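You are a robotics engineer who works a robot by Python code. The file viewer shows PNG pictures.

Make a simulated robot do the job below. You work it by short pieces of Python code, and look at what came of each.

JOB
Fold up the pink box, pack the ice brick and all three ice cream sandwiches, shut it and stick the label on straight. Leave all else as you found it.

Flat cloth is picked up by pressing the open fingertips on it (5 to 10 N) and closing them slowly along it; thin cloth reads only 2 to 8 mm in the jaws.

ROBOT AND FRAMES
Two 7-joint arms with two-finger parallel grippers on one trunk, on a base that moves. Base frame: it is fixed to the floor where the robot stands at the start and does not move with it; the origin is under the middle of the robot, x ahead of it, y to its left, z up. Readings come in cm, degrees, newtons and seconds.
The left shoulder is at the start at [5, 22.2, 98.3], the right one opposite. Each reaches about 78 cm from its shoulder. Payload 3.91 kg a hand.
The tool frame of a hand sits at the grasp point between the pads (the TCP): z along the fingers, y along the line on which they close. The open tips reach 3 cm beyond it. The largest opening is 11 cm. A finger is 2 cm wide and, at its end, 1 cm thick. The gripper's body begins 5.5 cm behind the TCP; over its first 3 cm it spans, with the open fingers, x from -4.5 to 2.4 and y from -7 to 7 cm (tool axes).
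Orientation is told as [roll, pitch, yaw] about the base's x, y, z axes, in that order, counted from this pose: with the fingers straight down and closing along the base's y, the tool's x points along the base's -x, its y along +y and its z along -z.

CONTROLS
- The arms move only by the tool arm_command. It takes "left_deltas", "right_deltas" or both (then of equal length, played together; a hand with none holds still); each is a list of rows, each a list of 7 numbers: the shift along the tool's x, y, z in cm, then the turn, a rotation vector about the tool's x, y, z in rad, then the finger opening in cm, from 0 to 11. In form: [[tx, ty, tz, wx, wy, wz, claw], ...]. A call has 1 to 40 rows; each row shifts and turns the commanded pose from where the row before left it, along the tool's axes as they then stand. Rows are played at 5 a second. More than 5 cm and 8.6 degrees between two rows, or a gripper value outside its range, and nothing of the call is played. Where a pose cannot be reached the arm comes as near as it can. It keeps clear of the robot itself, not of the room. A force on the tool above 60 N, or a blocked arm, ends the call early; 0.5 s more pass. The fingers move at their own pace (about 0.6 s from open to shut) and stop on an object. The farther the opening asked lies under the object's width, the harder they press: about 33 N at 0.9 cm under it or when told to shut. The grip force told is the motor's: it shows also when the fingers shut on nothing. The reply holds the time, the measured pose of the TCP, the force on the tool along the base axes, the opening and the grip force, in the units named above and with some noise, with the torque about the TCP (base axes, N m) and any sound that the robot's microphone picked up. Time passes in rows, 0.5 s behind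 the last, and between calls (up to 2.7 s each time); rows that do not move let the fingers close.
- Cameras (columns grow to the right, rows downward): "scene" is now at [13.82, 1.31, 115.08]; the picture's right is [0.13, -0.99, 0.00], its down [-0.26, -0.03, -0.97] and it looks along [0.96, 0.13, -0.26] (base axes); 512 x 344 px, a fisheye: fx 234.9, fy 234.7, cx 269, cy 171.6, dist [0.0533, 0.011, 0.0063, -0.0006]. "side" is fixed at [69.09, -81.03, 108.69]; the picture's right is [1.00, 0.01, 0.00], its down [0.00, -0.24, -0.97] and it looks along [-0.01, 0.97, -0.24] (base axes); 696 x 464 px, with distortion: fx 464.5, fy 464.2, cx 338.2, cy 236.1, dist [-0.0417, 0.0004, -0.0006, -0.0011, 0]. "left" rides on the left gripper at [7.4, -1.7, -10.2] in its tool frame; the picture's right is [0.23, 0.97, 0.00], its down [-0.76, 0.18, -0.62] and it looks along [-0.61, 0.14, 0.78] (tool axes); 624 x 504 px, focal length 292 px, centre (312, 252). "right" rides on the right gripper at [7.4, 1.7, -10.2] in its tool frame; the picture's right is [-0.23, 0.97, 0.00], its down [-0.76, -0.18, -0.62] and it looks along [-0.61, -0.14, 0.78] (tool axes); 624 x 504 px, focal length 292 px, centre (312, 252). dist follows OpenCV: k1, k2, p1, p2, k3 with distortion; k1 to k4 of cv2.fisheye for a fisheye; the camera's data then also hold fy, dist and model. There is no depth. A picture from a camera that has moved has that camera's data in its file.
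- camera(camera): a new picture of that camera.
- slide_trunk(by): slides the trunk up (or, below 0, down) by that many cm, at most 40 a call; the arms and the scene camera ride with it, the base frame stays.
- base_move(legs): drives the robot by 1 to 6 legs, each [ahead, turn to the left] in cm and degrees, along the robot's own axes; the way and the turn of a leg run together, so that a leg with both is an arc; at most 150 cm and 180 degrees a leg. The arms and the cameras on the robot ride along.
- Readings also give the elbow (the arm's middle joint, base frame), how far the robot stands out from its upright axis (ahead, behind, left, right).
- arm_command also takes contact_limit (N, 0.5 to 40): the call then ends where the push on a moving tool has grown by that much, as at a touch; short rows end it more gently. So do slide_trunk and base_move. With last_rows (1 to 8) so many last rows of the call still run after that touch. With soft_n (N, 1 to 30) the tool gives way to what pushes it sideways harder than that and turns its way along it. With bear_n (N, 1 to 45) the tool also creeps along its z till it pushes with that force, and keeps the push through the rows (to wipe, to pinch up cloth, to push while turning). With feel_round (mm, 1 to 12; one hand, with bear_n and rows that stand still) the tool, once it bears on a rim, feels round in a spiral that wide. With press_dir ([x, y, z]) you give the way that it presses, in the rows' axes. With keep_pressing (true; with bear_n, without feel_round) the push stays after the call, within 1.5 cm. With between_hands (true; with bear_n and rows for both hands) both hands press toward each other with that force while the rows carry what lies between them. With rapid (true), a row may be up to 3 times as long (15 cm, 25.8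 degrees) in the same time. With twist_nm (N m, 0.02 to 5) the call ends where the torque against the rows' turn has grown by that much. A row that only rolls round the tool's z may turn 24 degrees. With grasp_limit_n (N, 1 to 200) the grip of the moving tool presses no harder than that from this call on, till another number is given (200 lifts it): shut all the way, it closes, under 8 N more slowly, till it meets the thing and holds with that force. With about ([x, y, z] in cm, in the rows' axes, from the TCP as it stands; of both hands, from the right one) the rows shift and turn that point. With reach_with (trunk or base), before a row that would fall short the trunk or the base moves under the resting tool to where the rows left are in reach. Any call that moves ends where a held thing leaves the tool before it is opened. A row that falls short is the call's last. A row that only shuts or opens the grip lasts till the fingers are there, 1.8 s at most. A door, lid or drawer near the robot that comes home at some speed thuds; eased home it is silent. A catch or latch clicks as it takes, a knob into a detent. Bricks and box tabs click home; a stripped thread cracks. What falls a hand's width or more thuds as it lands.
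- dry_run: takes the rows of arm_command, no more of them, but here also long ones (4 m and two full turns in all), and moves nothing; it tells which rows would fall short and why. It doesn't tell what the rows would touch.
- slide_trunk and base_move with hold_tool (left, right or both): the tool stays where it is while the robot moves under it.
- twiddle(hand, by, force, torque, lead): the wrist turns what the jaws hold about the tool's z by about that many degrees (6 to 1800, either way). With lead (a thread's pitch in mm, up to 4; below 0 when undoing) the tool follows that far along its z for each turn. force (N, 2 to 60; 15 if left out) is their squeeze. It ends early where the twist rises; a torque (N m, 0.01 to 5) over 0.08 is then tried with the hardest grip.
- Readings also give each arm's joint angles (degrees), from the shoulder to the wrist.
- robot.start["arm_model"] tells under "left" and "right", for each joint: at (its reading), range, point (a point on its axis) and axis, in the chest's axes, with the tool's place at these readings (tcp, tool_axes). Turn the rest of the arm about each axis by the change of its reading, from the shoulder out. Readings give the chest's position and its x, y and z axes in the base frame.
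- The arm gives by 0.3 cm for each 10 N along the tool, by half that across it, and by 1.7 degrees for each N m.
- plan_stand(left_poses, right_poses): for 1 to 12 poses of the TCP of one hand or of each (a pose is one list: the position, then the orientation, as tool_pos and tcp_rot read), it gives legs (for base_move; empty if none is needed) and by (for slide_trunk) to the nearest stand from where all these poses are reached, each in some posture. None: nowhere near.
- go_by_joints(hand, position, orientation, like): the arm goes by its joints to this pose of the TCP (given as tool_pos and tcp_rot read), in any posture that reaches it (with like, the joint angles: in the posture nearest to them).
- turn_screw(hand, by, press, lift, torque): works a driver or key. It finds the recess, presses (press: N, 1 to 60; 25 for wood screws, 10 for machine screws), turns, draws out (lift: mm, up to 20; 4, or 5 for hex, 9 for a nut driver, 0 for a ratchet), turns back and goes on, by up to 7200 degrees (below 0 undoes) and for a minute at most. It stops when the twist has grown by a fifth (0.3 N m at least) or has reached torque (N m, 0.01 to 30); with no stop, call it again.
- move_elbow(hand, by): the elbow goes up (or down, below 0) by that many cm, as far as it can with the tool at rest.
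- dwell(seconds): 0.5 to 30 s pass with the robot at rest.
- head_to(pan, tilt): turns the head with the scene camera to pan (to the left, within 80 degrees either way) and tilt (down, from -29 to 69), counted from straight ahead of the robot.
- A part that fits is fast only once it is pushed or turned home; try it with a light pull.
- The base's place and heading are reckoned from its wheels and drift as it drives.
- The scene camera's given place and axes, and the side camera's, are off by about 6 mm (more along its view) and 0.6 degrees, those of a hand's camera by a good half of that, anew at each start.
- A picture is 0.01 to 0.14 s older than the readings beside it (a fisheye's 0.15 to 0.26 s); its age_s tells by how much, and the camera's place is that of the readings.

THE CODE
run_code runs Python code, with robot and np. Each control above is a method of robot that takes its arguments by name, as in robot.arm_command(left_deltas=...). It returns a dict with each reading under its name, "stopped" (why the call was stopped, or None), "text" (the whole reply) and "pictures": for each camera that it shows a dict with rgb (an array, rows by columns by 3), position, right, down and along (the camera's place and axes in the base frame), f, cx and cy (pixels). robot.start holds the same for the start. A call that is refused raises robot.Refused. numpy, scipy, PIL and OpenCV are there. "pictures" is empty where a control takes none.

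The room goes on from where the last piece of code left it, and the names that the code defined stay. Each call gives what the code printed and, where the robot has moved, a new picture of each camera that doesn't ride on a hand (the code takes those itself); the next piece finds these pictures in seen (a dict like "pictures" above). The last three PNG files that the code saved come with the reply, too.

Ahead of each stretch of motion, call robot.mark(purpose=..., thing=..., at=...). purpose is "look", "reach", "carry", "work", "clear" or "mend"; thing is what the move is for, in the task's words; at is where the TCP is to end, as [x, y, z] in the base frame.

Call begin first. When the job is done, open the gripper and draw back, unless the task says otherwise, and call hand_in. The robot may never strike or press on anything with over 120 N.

Request:
begin()

```text
The code runs in /workdir/runs/start0.
t: 0.0
left_tool_pos: [33.31, 7.26, 93.74]
left_tcp_rot: [0.0, 0.1, -0.1]
left_force: [0.3, -0.6, -0.7]
left_moment: [0.0, 0.02, -0.01]
left_gripper_width: 11.0
left_grasp_force: 0.0
left_joint angles: [92.9, 25.5, -63.3, 114.1, -75.2, 114.1, -87.5]
left_elbow: [32.61, 33.45, 100.7]
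right_tool_pos: [33.76, -21.88, 98.97]
right_tcp_rot: [-0.1, 0.0, 0.0]
right_force: [0.0, 0.9, -0.4]
right_moment: [-0.01, 0.01, 0.02]
right_gripper_width: 10.99
right_grasp_force: 0.0
right_joint angles: [108.8, 54.0, -71.0, 114.7, -63.5, 115.2, -111.4]
right_elbow: [22.86, -45.41, 105.31]
trunk travel left (down, up): [-22.5, 25.7]
robot x, y, heading: [-0.42, 0.24, 0.0]
stands out: [39.1, 29.3, 40.0, 51.9]
chest position: [-0.0, 0.06, 98.33]
chest axes: [[1.0, 0.0, 0.0], [0.0, 1.0, 0.0], [0.0, 0.0, 1.0]]
head pan, tilt: [7.6, 15.0]
at 0 s; pictures: scene, side
```

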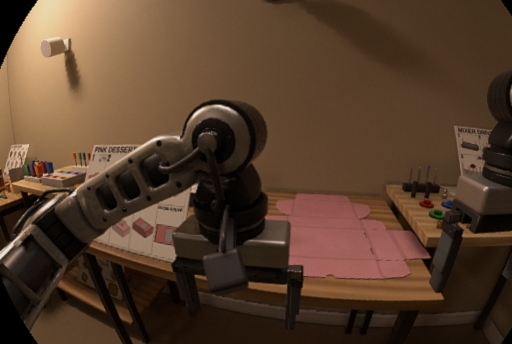

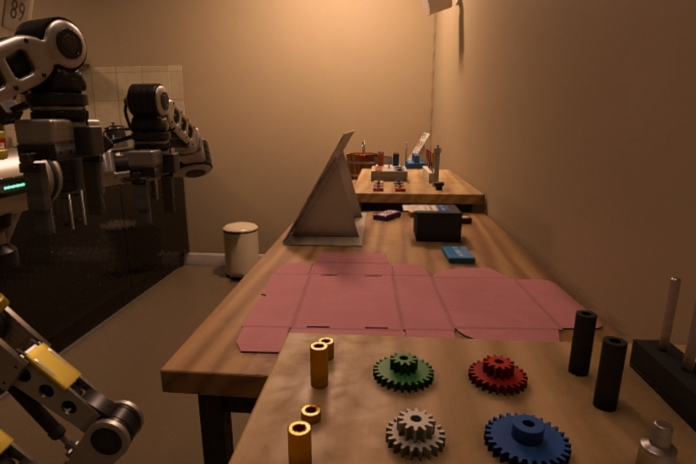

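```python
from PIL import Image
import cv2
print(robot.start.keys())
print(robot.start['arm_model'])
def save(p,name,s=1,crop=None):
    im=Image.fromarray(p['rgb'] if isinstance(p,dict) else p)
    if crop: im=im.crop(crop)
    if s!=1: im=im.resize((int(im.width*s),int(im.height*s)),Image.LANCZOS)
    im.save(name)
P0=robot.start['pictures']
for k,v in P0.items(): print(k,{a:b for a,b in v.items() if a!='rgb'})
L=robot.camera(camera='left');R=robot.camera(camera='right')
print(L['text'])
save(L['pictures']['left'],'l.png',1.6);save(R['pictures']['right'],'r.png',1.6)
save(P0['side'],'s.png',2)
```

```text
dict_keys(['stopped', 'text', 't', 'left_tool_pos', 'left_tcp_rot', 'left_force', 'left_moment', 'left_gripper_width', 'left_grasp_force', 'left_joint angles', 'left_elbow', 'right_tool_pos', 'right_tcp_rot', 'right_force', 'right_moment', 'right_gripper_width', 'right_grasp_force', 'right_joint angles', 'right_elbow', 'trunk travel left (down, up)', 'robot x, y, heading', 'stands out', 'chest position', 'chest axes', 'head pan, tilt', 'pictures', 'arm_model'])
{'left': {'at': [92.89, 25.46, -63.3, 114.13, -75.21, 114.12, -87.52], 'range': [[-66.0, 170.0], [-23.0, 147.0], [-147.0, 147.0], [2.0, 144.0], [-164.0, 164.0], [-115.0, 115.0], [-172.0, 172.0]], 'point': [[5.0, 15.78, 0.0], [5.0, 22.22, 0.0], [13.05, 26.06, 0.41], [32.56, 33.4, 2.29], [34.14, 25.13, 6.52], [33.37, 7.27, 14.53], [33.37, 7.27, 9.03]], 'axis': [[0.0, -1.0, 0.0], [-0.0504, 0.0, 0.9987], [-0.9017, -0.4299, -0.0455], [0.238, -0.4057, -0.8825], [0.0393, 0.9119, -0.4086], [0.9991, -0.0431, 0.0], [0.0, 0.0, 1.0]], 'slides': [False, False, False, False, False, False, False], 'tcp': [33.37, 7.27, -4.47], 'tool_axes': [[-1.0, -0.0002, 0.0], [-0.0002, 1.0, 0.0], [0.0, 0.0, -1.0]]}, 'right': {'at': [108.76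, 54.05, -70.98, 114.68, -63.54, 115.16, -111.44], 'range': [[-66.0, 170.0], [-23.0, 147.0], [-147.0, 147.0], [2.0, 144.0], [-164.0, 164.0], [-115.0, 115.0], [-172.0, 172.0]], 'point': [[5.0, -15.78, 0.0], [5.0, -22.22, 0.0], [9.96, -29.45, 1.69], [22.78, -45.21, 6.73], [27.36, -38.45, 11.45], [33.85, -21.95, 19.78], [33.85, -21.95, 14.28]], 'axis': [[0.0, -1.0, 0.0], [0.3215, 0.0, -0.9469], [0.5559, -0.8095, 0.1888], [-0.5538, -0.1914, 0.8104], [0.3311, 0.8424, 0.4252], [-0.9307, 0.3658, 0.0001], [-0.0001, 0.0001, -1.0]], 'slides': [False, False, False, False, False, False, False], 'tcp': [33.85, -21.95, 0.78], 'tool_axes': [[-1.0, 0.0002, 0.0001], [0.0002, 1.0, 0.0001], [-0.0001, 0.0001, -1.0]]}}
scene {'position': array([ 13.82,   1.31, 115.08]), 'right': array([ 0.132 , -0.9912,  0.    ]), 'down': array([-0.2565, -0.0342, -0.9659]), 'along': array([ 0.9575,  0.1275, -0.2588]), 'f': 234.9, 'cx': 269.0, 'cy': 171.6, 'fy': 234.7, 'dist': array([ 0.0533,  0.011 ,  0.0063, -0.0006]), 'model': 'fisheye', 'age_s': 0.193}
right {'position': array([ 26.49, -20.24, 109.12]), 'right': array([ 2.270e-01,  9.739e-01, -2.000e-04]), 'down': array([ 0.7612, -0.1773,  0.6238]), 'along': array([ 0.6075, -0.1418, -0.7815]), 'f': 291.6, 'cx': 312.0, 'cy': 252.0, 'age_s': 0.04}
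left {'position': array([ 25.85,   5.85, 103.99]), 'right': array([-2.281e-01,  9.736e-01, -9.000e-04]), 'down': array([0.7614, 0.179 , 0.6232]), 'along': array([ 0.6068,  0.1414, -0.7821]), 'f': 291.6, 'cx': 312.0, 'cy': 252.0, 'age_s': 0.038}
side {'position': array([ 69.09, -81.03, 108.69]), 'right': array([1.    , 0.0052, 0.    ]), 'down': array([ 0.0013, -0.2396, -0.9709]), 'along': array([-0.0051,  0.9709, -0.2396]), 'f': 464.5, 'cx': 338.2, 'cy': 236.1, 'fy': 464.2, 'dist': array([-0.0417,  0.0004, -0.0006, -0.0011,  0.    ]), 'model': 'radial', 'age_s': 0.046}
taken
at 0 s; pictures: l.png, r.png, s.png
```

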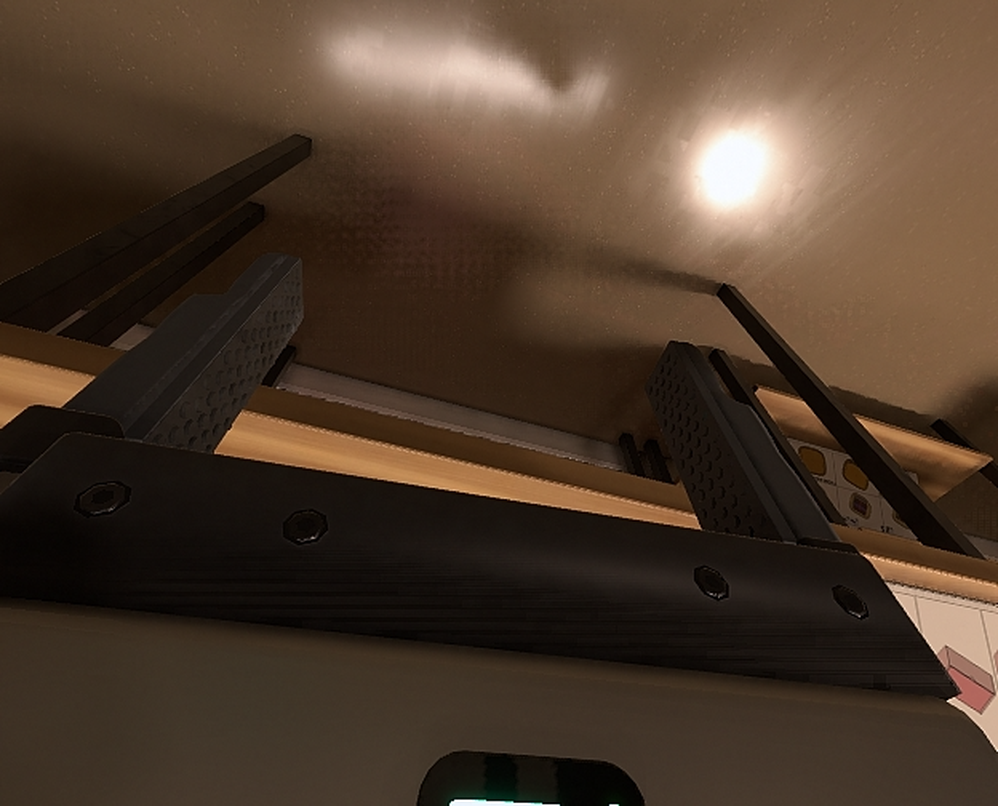

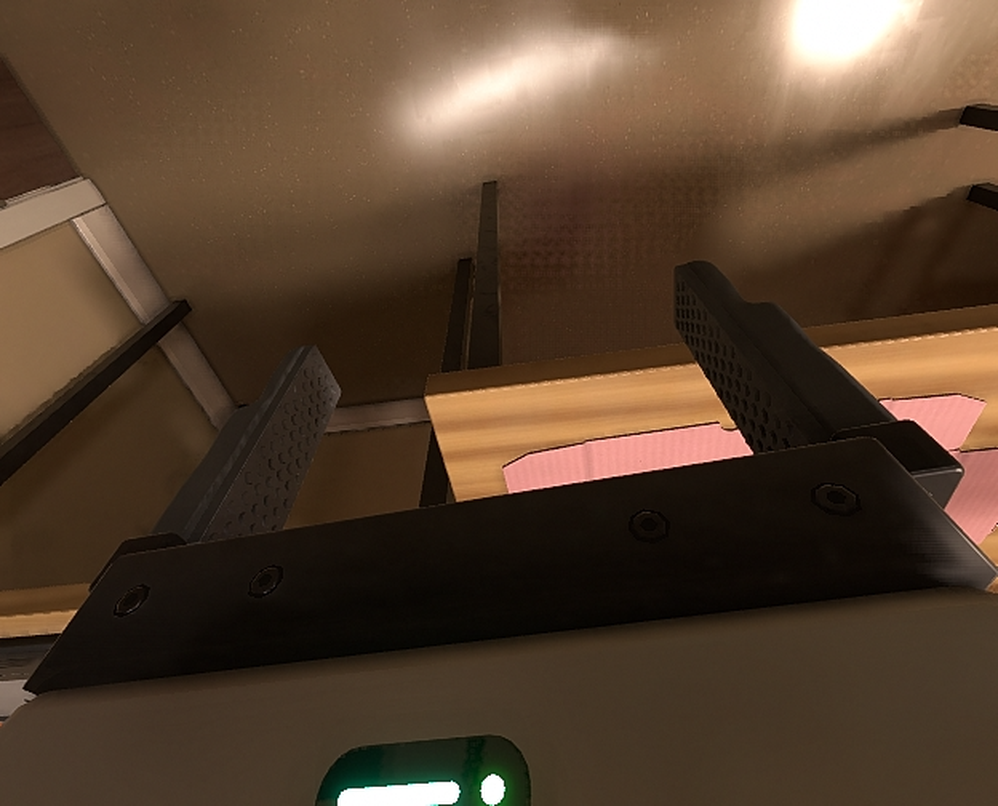

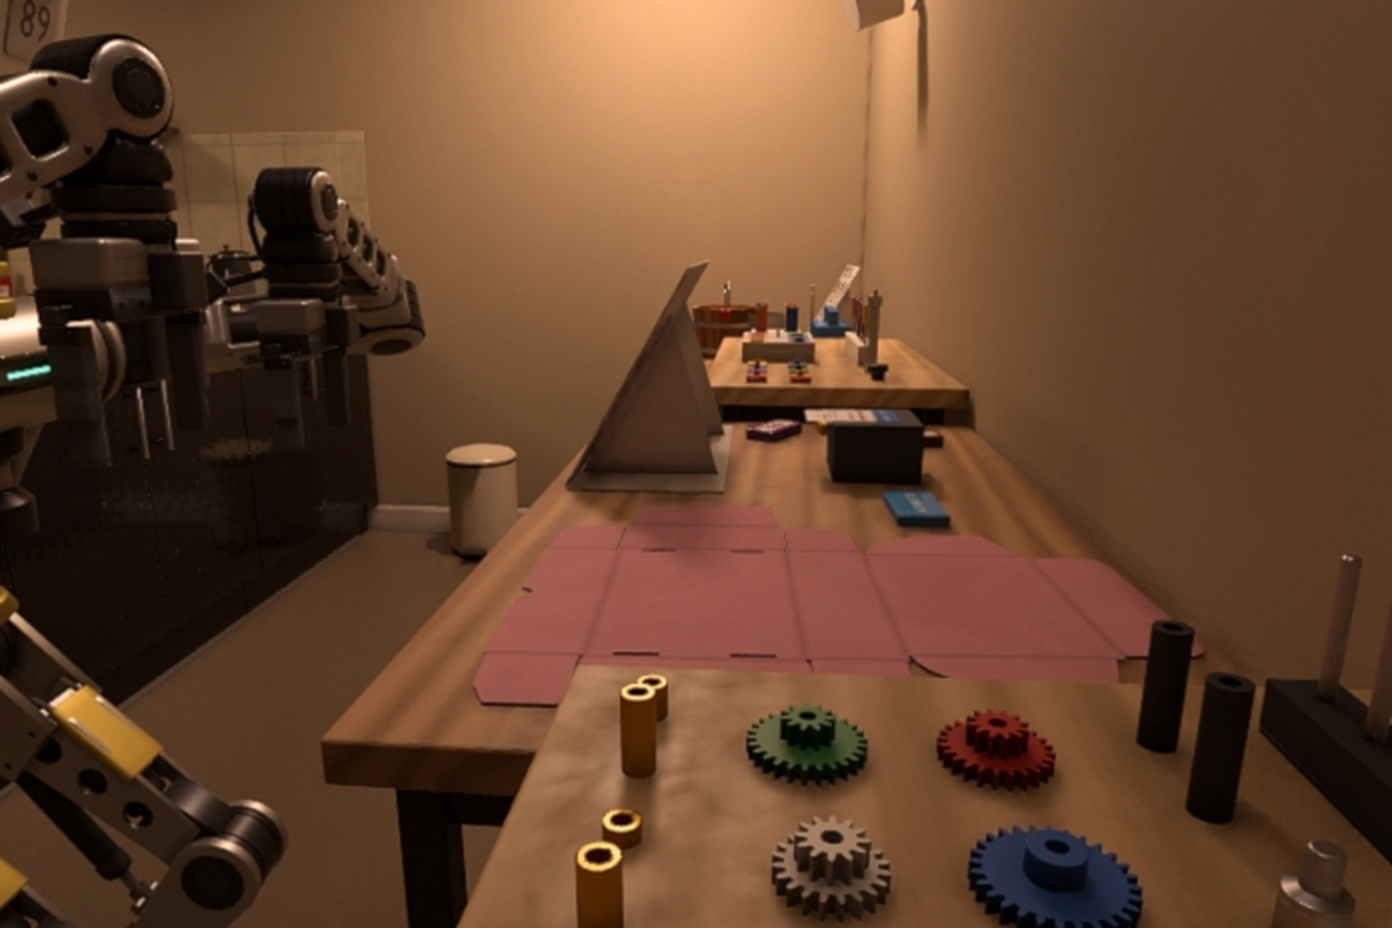

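```python
save(P0['scene'],'a.png',3)
save(P0['scene'],'b.png',6,(70,130,220,280))
save(P0['side'],'c.png',4,(220,180,620,380))
```

```text
at 0 s; pictures: a.png, b.png, c.png
```

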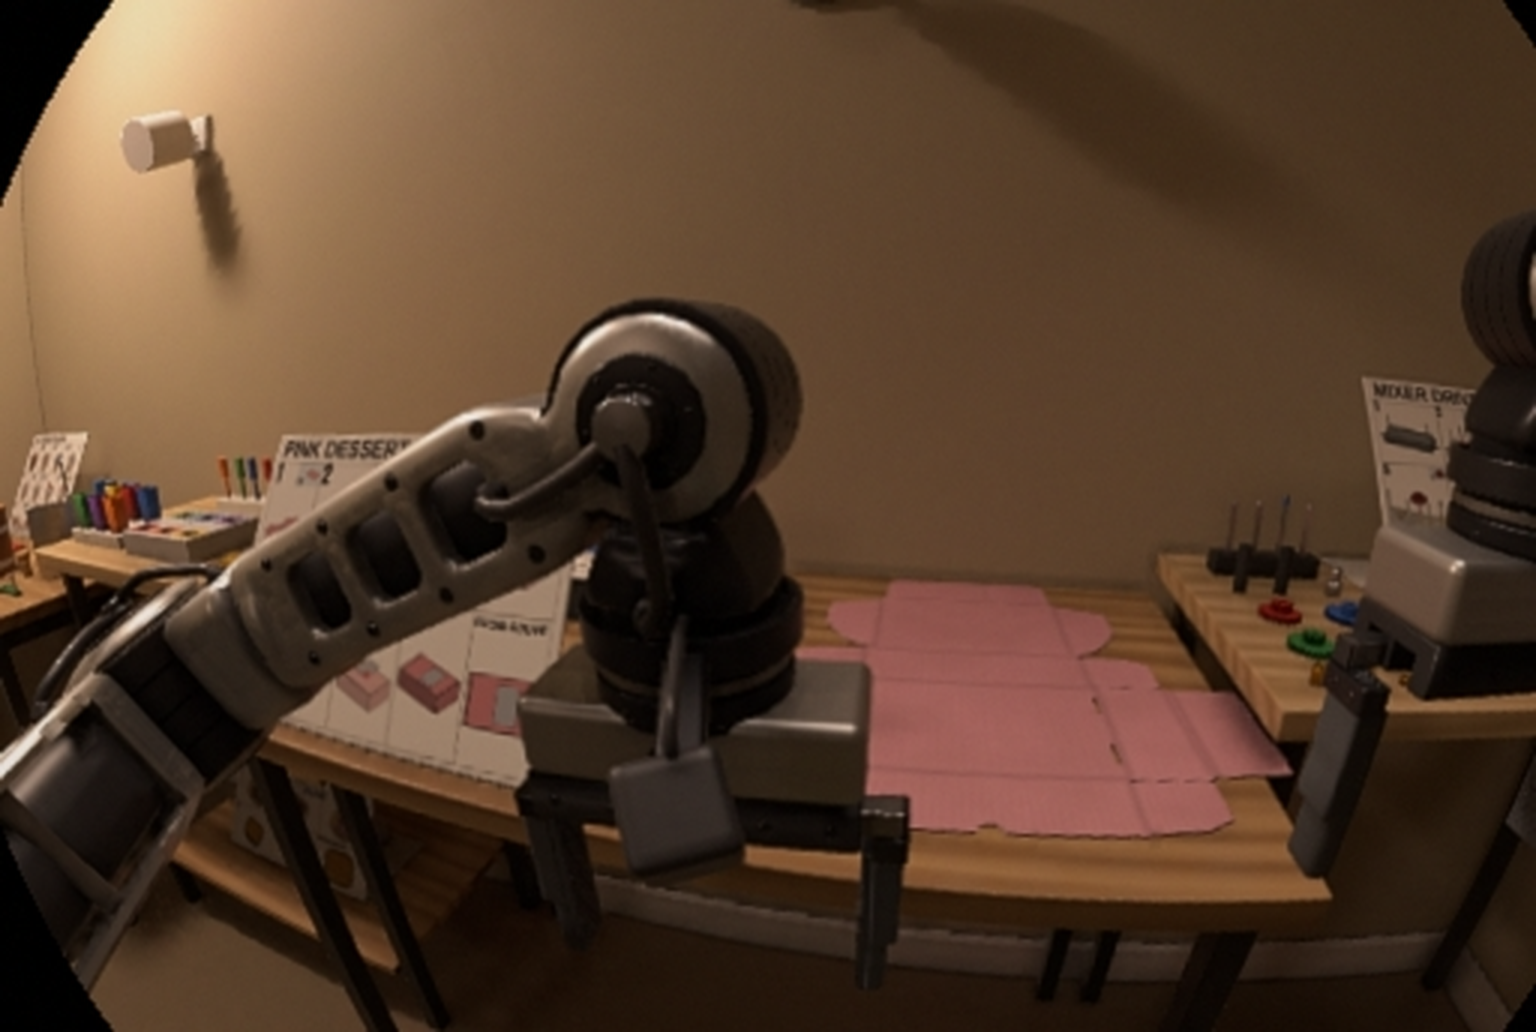

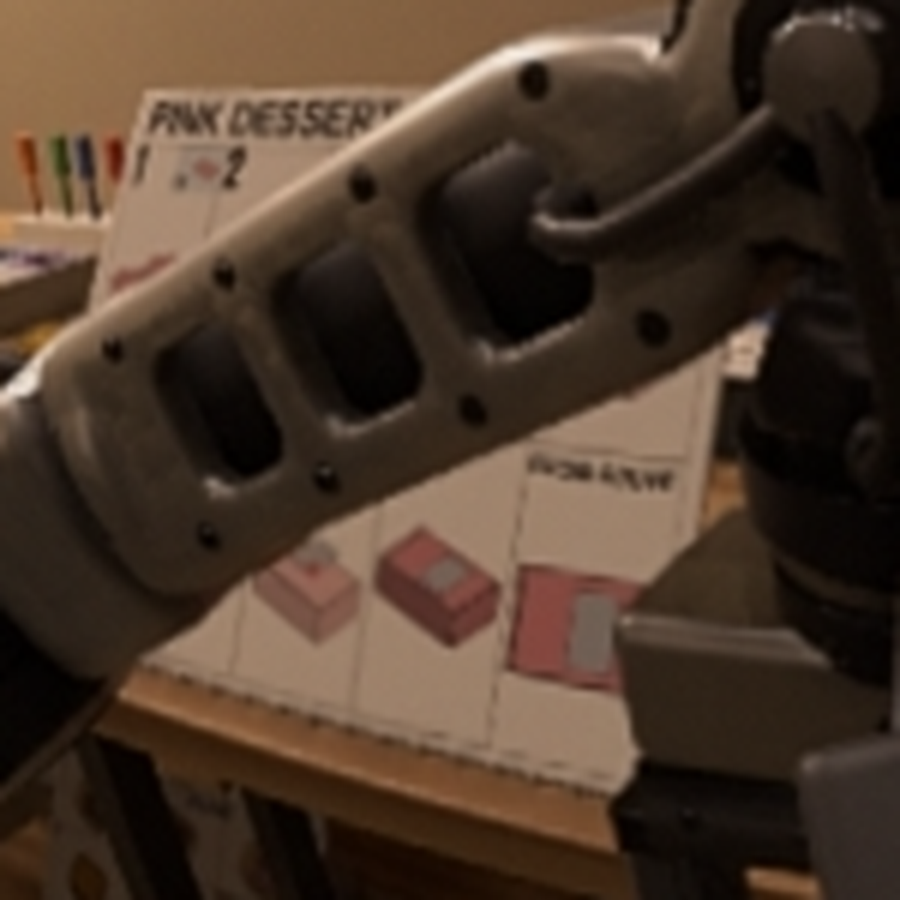

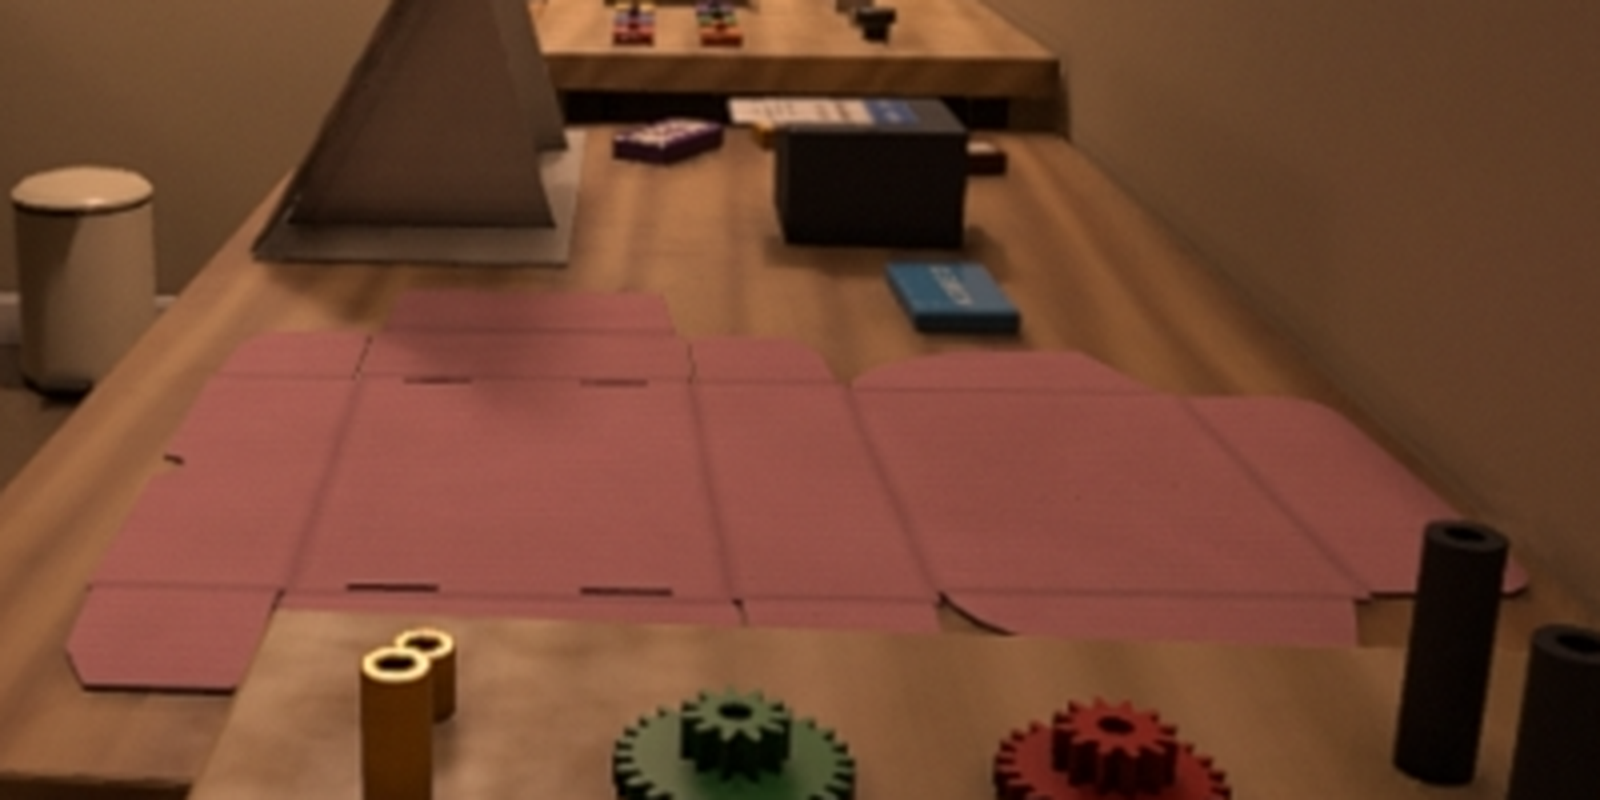

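```python
from scipy.spatial.transform import Rotation as Rot, Slerp
np.set_printoptions(precision=2,suppress=True,linewidth=160)
def ray(p,u,v):
    fx=p['f'];fy=p.get('fy',fx)
    K=np.array([[fx,0,p['cx']],[0,fy,p['cy']],[0,0,1.]])
    pt=np.array([[[u,v]]],float)
    m=p.get('model')
    if m=='fisheye': n=cv2.fisheye.undistortPoints(pt,K,np.array(p['dist'],float).reshape(4,1))[0,0]
    elif m: n=cv2.undistortPoints(pt,K,np.array(p['dist'],float))[0,0]
    else: n=[(u-p['cx'])/fx,(v-p['cy'])/fy]
    d=n[0]*np.array(p['right'])+n[1]*np.array(p['down'])+np.array(p['along'])
    return np.array(p['position'],float),d/np.linalg.norm(d)
def proj(p,X):
    X=np.atleast_2d(np.array(X,float))-p['position']
    c=np.stack([X@p['right'],X@p['down'],X@p['along']],1)
    fx=p['f'];fy=p.get('fy',fx);m=p.get('model')
    if m=='fisheye':
        r=np.hypot(c[:,0],c[:,1]);th=np.arctan2(r,c[:,2]);k=p['dist']
        td=th*(1+k[0]*th**2+k[1]*th**4+k[2]*th**6+k[3]*th**8)
        x=td*c[:,0]/np.maximum(r,1e-9);y=td*c[:,1]/np.maximum(r,1e-9)
    else:
        z=np.where(c[:,2]>1e-3,c[:,2],np.nan)
        x=c[:,0]/z;y=c[:,1]/z
        if m:
            k=p['dist'];r2=x*x+y*y;g=1+k[0]*r2+k[1]*r2**2+k[4]*r2**3
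            x,y=x*g+2*k[2]*x*y+k[3]*(r2+2*x*x),y*g+k[2]*(r2+2*y*y)+2*k[3]*x*y
    return np.stack([fx*x+p['cx'],fy*y+p['cy']],1)
def onz(p,u,v,z):
    o,d=ray(p,u,v);return o+d*(z-o[2])/d[2]
def tri(*obs):
    A=np.zeros((3,3));b=np.zeros(3);rs=[ray(*o) for o in obs]
    for o,d in rs:
        M=np.eye(3)-np.outer(d,d);A+=M;b+=M@o
    X=np.linalg.solve(A,b)
    return X,[round(float(np.linalg.norm(np.cross(X-o,d))),2) for o,d in rs]
def ortho(p,z,x0,x1,y0,y1,s=12,grid=5):
    # image: up = +x, left = +y
    H=int((x1-x0)*s);W=int((y1-y0)*s)
    xs=x1-(np.arange(H)+.5)/s;ys=y1-(np.arange(W)+.5)/s
    XX,YY=np.meshgrid(xs,ys,indexing='ij')
    uv=proj(p,np.stack([XX.ravel(),YY.ravel(),np.full(XX.size,z)],1))
    uv=np.nan_to_num(uv,nan=-10).astype(np.float32)
    im=cv2.remap(p['rgb'],uv[:,0].reshape(H,W),uv[:,1].reshape(H,W),cv2.INTER_CUBIC)
    im=np.ascontiguousarray(im)
    if grid:
        for x in np.arange(np.ceil(x0/grid)*grid,x1,grid):
            r=int((x1-x)*s)
            cv2.putText(im,'%g'%x,(2,r+4),0,.45,(0,255,255),1)
            for y in np.arange(np.ceil(y0/grid)*grid,y1,grid):
                c=int((y1-y)*s);cv2.drawMarker(im,(c,r),(0,255,255),cv2.MARKER_CROSS,5,1)
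        for y in np.arange(np.ceil(y0/grid)*grid,y1,grid):
            cv2.putText(im,'%g'%y,(int((y1-y)*s)-10,12),0,.45,(0,255,255),1)
    return im
S=P0['scene'];D=P0['side'];Rr=R['pictures']['right']
print('table corner',tri((S,1329/3,897/3),(D,323/2,741/2),(Rr,425/1.6,396/1.6)))
print('ear corner',tri((S,1231/3,822/3),(D,220+82/4,180+687/4),(Rr,502/1.6,467/1.6)))
print('notch',tri((S,990/3,826/3),(D,220+180/4,180+462/4),(Rr,730/1.6,428/1.6)))
print('base FR',tri((S,1130/3,781/3),(D,220+281/4,180+592/4)))
print('base BR',tri((S,1091/3,688/3),(D,220+738/4,180+598/4)))
print('shelf corner',tri((S,1282/3,714/3),(D,582/2,665/2)))
```

```text
table corner (array([ 47.58, -31.04,  79.58]), [0.33, 0.09, 0.26])
ear corner (array([ 56.38, -26.68,  79.91]), [0.38, 0.18, 0.28])
notch (array([56.32, -7.04, 79.91]), [0.23, 0.11, 0.28])
base FR (array([ 62.  , -19.36,  79.97]), [0.2, 0.2])
base BR (array([ 78.37, -19.74,  79.96]), [0.19, 0.19])
shelf corner (array([ 63.52, -32.74,  85.54]), [0.03, 0.03])
at 0 s; pictures: none, as the robot has not moved
```

```python
save(ortho(D,80,45,115,-40,70,s=12),'a.png');save(ortho(S,80,45,115,-40,70,s=12),'b.png')
```

```text
at 0 s; pictures: a.png, b.png
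```

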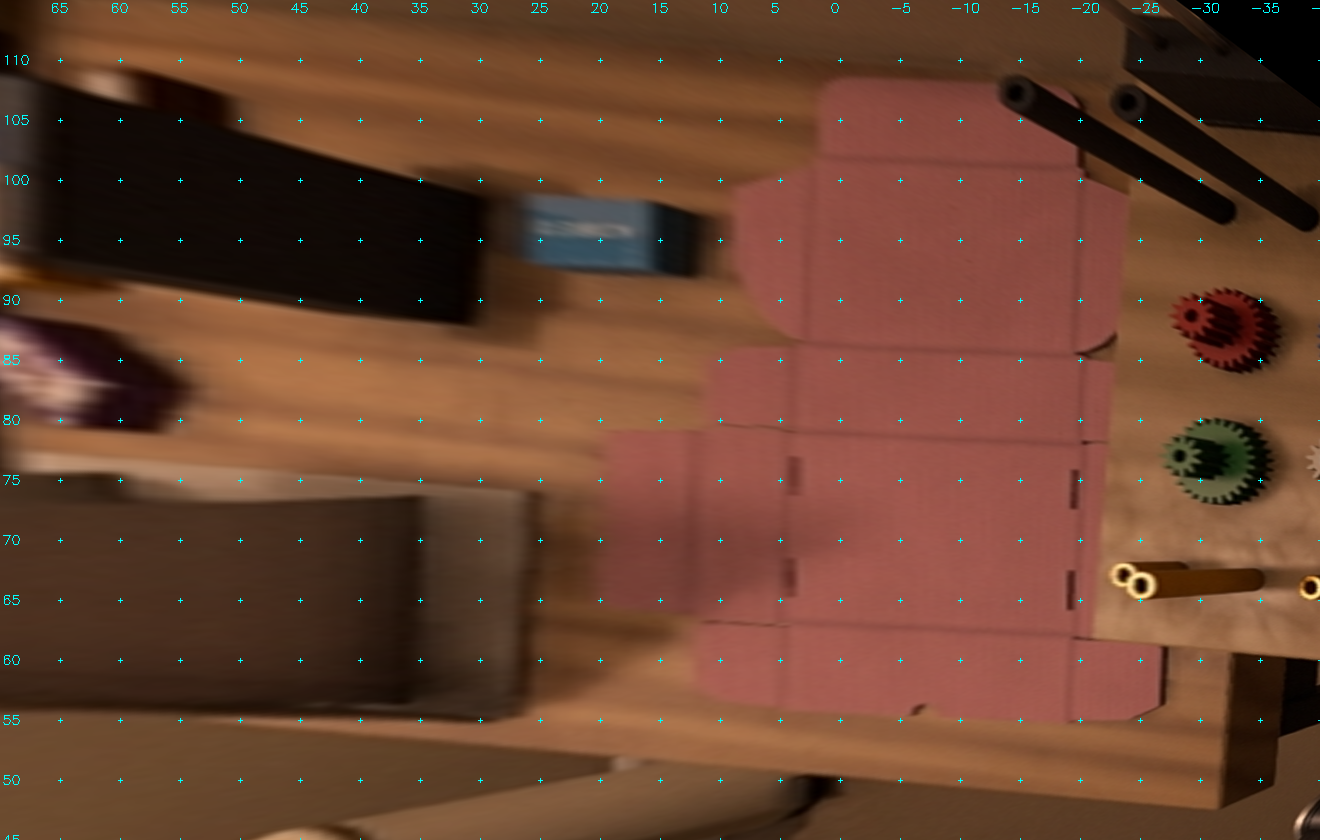

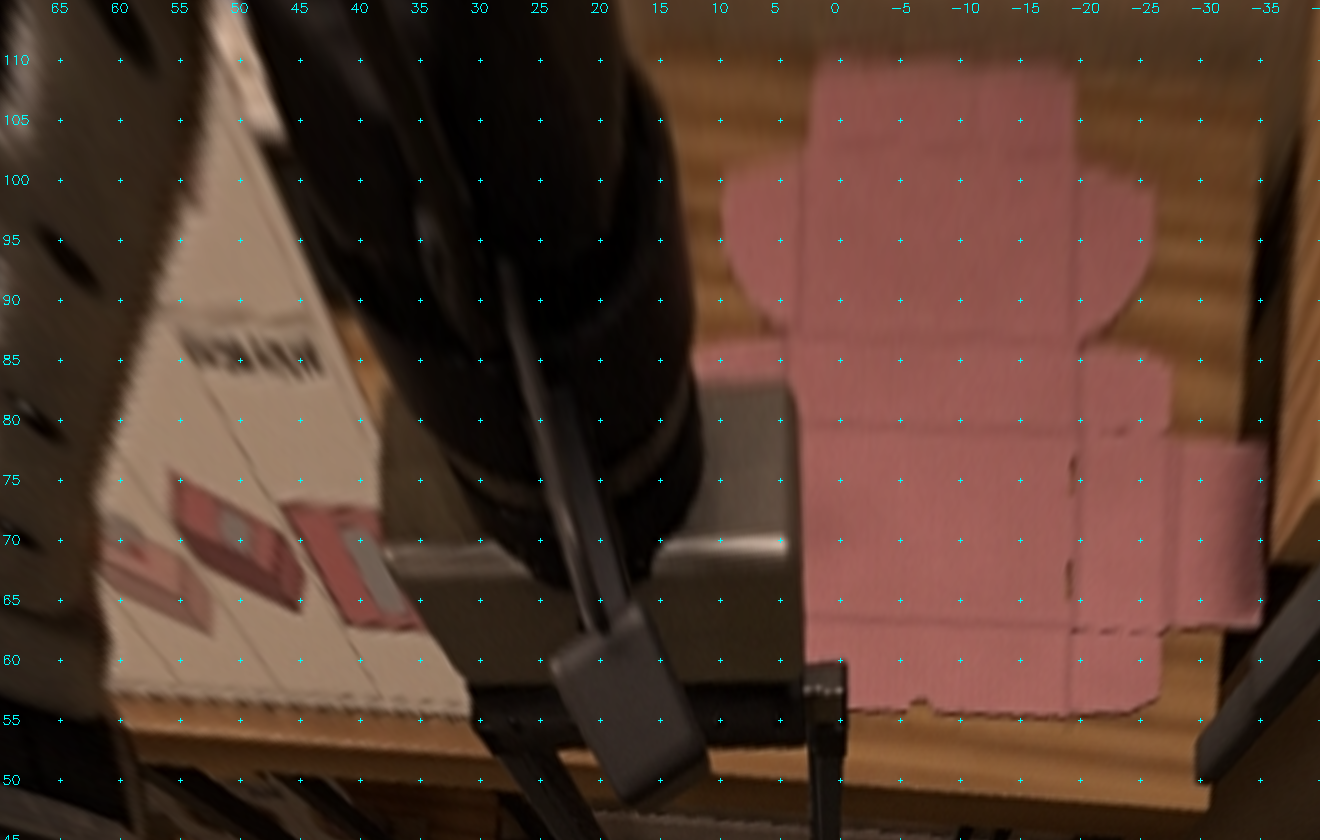

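```python
R0=np.diag([-1.,1,-1])
def RPY(r,p,y): return Rot.from_euler('xyz',[r,p,y],degrees=True).as_matrix()@R0
def toRPY(M): return Rot.from_matrix(M@R0).as_euler('xyz',degrees=True)
ST={'last':robot.start}
CMD={}
def meas(h,r=None):
    r=r or ST['last'];return np.array(r[h+'_tool_pos'],float),RPY(*r[h+'_tcp_rot'])
def sync(h,g=None):
    p,M=meas(h);CMD[h]=[p,M,CMD[h][2] if g is None else g]
for h in('left','right'): sync(h,11.)
def show(r):
    s='t=%.1f stop=%s'%(r['t'],r['stopped'])
    for h in('left','right'):
        s+='\n %s pos %s rot %s F %s w %.2f gf %.1f'%(h[0].upper(),r[h+'_tool_pos'],r[h+'_tcp_rot'],r[h+'_force'],r[h+'_gripper_width'],r[h+'_grasp_force'])
    known=('t:','left_','right_','trunk travel','robot x','stands out','chest','head pan')
    for l in r['text'].split('\n'):
        if not l.startswith(known): s+='\n  >'+l
    print(s)
def interp(start,wps,v=3.0,w=7.0,n=None):
    # wps: list of (pos,R,grip[,nrows]); returns list of absolute poses
    out=[];p,M,g=start
    for wp in wps:
        p2=p if wp[0] is None else np.array(wp[0],float);M2=M if wp[1] is None else wp[1];g2=g if wp[2] is None else wp[2]
        rv=Rot.from_matrix(M.T@M2).as_rotvec()
        k=max(1,int(np.ceil(np.linalg.norm(p2-p)/v-1e-6)),int(np.ceil(np.degrees(np.linalg.norm(rv))/w-1e-6)))
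        if len(wp)>3: k=wp[3]
        for i in range(1,k+1):
            t=i/k;out.append((p+(p2-p)*t,M@Rot.from_rotvec(rv*t).as_matrix(),g+(g2-g)*t))
        p,M,g=p2,M2,g2
    return out
def rows(start,poses):
    p,M,g=start;o=[]
    for p2,M2,g2 in poses:
        o.append([float(a) for a in list(M.T@(p2-p))+list(Rot.from_matrix(M.T@M2).as_rotvec())+[min(11,max(0,g2))]]);p,M=p2,M2
    return o
def play(left=None,right=None,dry=False,quiet=False,**kw):
    n=max(len(left or []),len(right or []));T={}
    for h,t in(('left',left),('right',right)):
        if t: T[h]=list(t)+[t[-1]]*(n-len(t))
    if dry:
        step=int(np.ceil(n/40));idx=sorted(set(list(range(n-1,-1,-step))))
        r=robot.dry_run(**{h+'_deltas':rows(CMD[h],[t[i] for i in idx]) for h,t in T.items()});print(r['text']);return r
    for i in range(0,n,40):
        r=robot.arm_command(**{h+'_deltas':rows(CMD[h],t[i:i+40]) for h,t in T.items()},**kw)
        ST['last']=r
        for h,t in T.items(): CMD[h]=list(t[i:i+40][-1])
        if r['stopped']:
            for h in T: sync(h)
            break
    if not quiet: show(r)
    return r
def path(h,*wps,**k): return interp(CMD[h],wps,**k)
PICS={}
def cam(c,tag=None):
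    p=robot.camera(camera=c)['pictures'][c]
    if tag: PICS[tag]=p
    return p
def savehand(p,name,s=1.6):
    save(np.ascontiguousarray(p['rgb'][::-1,::-1]),name,s)
tl=path('left',([40,46,108],RPY(0,-48,0),11),v=4)
play(left=tl,dry=True)
```

```text
every row is in reach
at 0 s; pictures: scene, side
```

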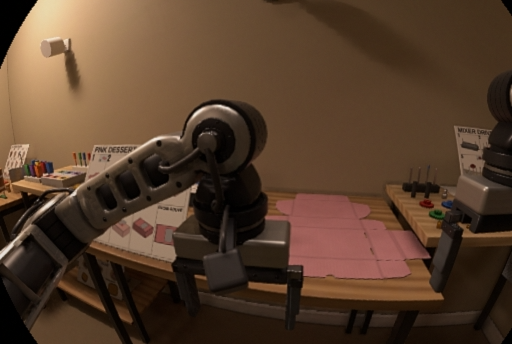

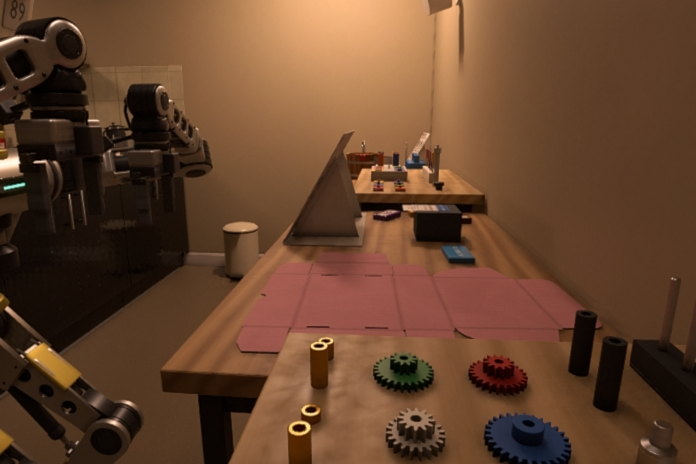

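```python
robot.mark(purpose='look',thing='folding instructions of the pink box',at=[42,46,108])
tl=path('left',([42,46,108],RPY(0,-45,0),11),v=4)
play(left=tl)
p=cam('left','card');savehand(p,'a.png',2.4)
```

```text
t=2.9 stop=None
 L pos [42.01, 45.93, 108.19] rot [0.1, -45.0, 0.0] F [0.2, 1.2, 0.0] w 11.00 gf 0.0
 R pos [33.75, -21.88, 98.97] rot [-0.1, 0.0, 0.0] F [0.2, 0.5, 1.0] w 10.99 gf 0.1
  >left joints allow a turn about the tool's z of: [0.0, -330.0]
at 3 s; pictures: scene, side, a.png
```

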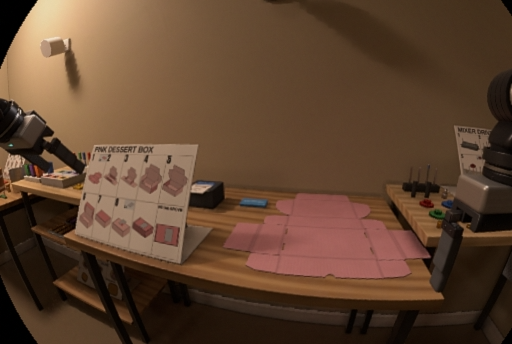

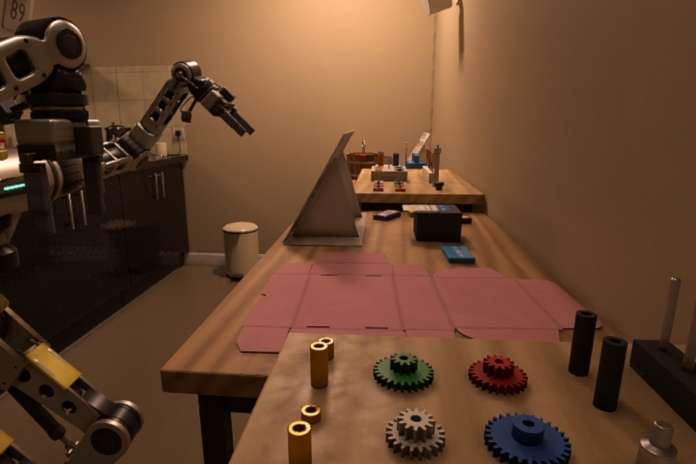

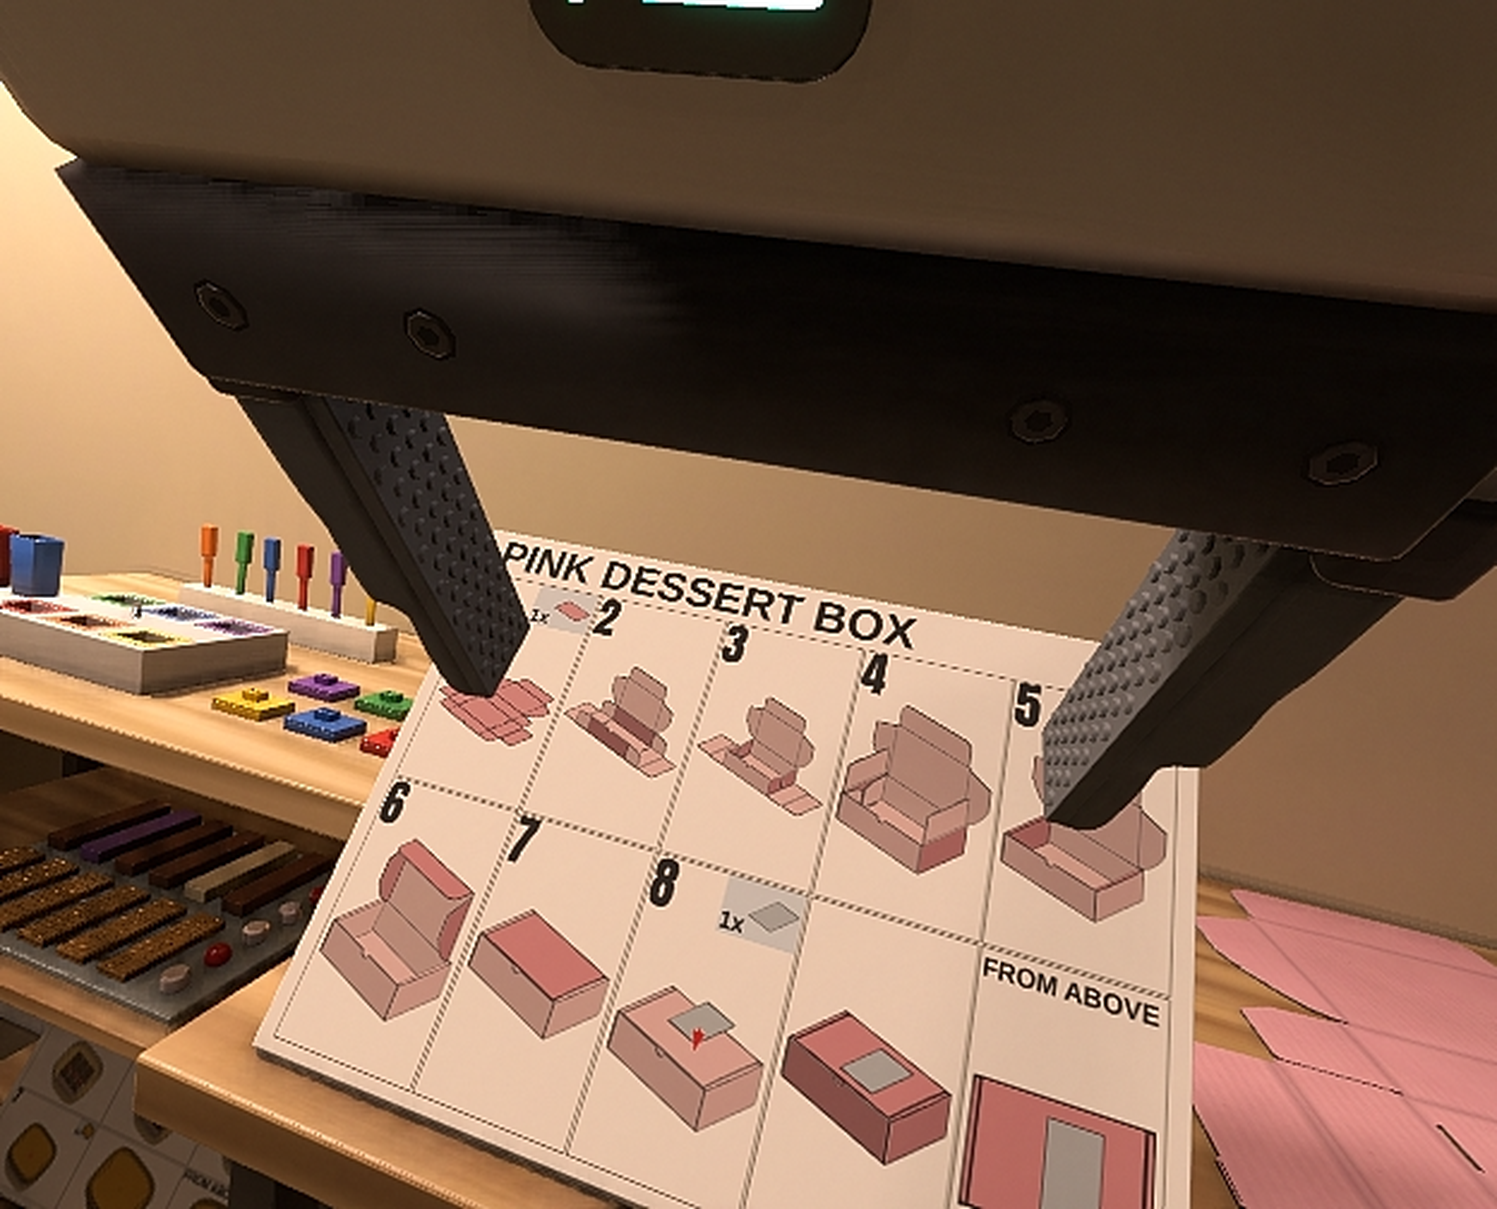

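```python
im=np.ascontiguousarray(PICS['card']['rgb'][::-1,::-1])
save(im,'a.png',5,(170,240,500,400));save(im,'b.png',4.5,(120,330,500,504))
PICS['sc1']=seen['scene']
save(seen['scene'],'c.png',6,(60,135,320,285))
```

```text
at 3 s; pictures: a.png, b.png, c.png
```

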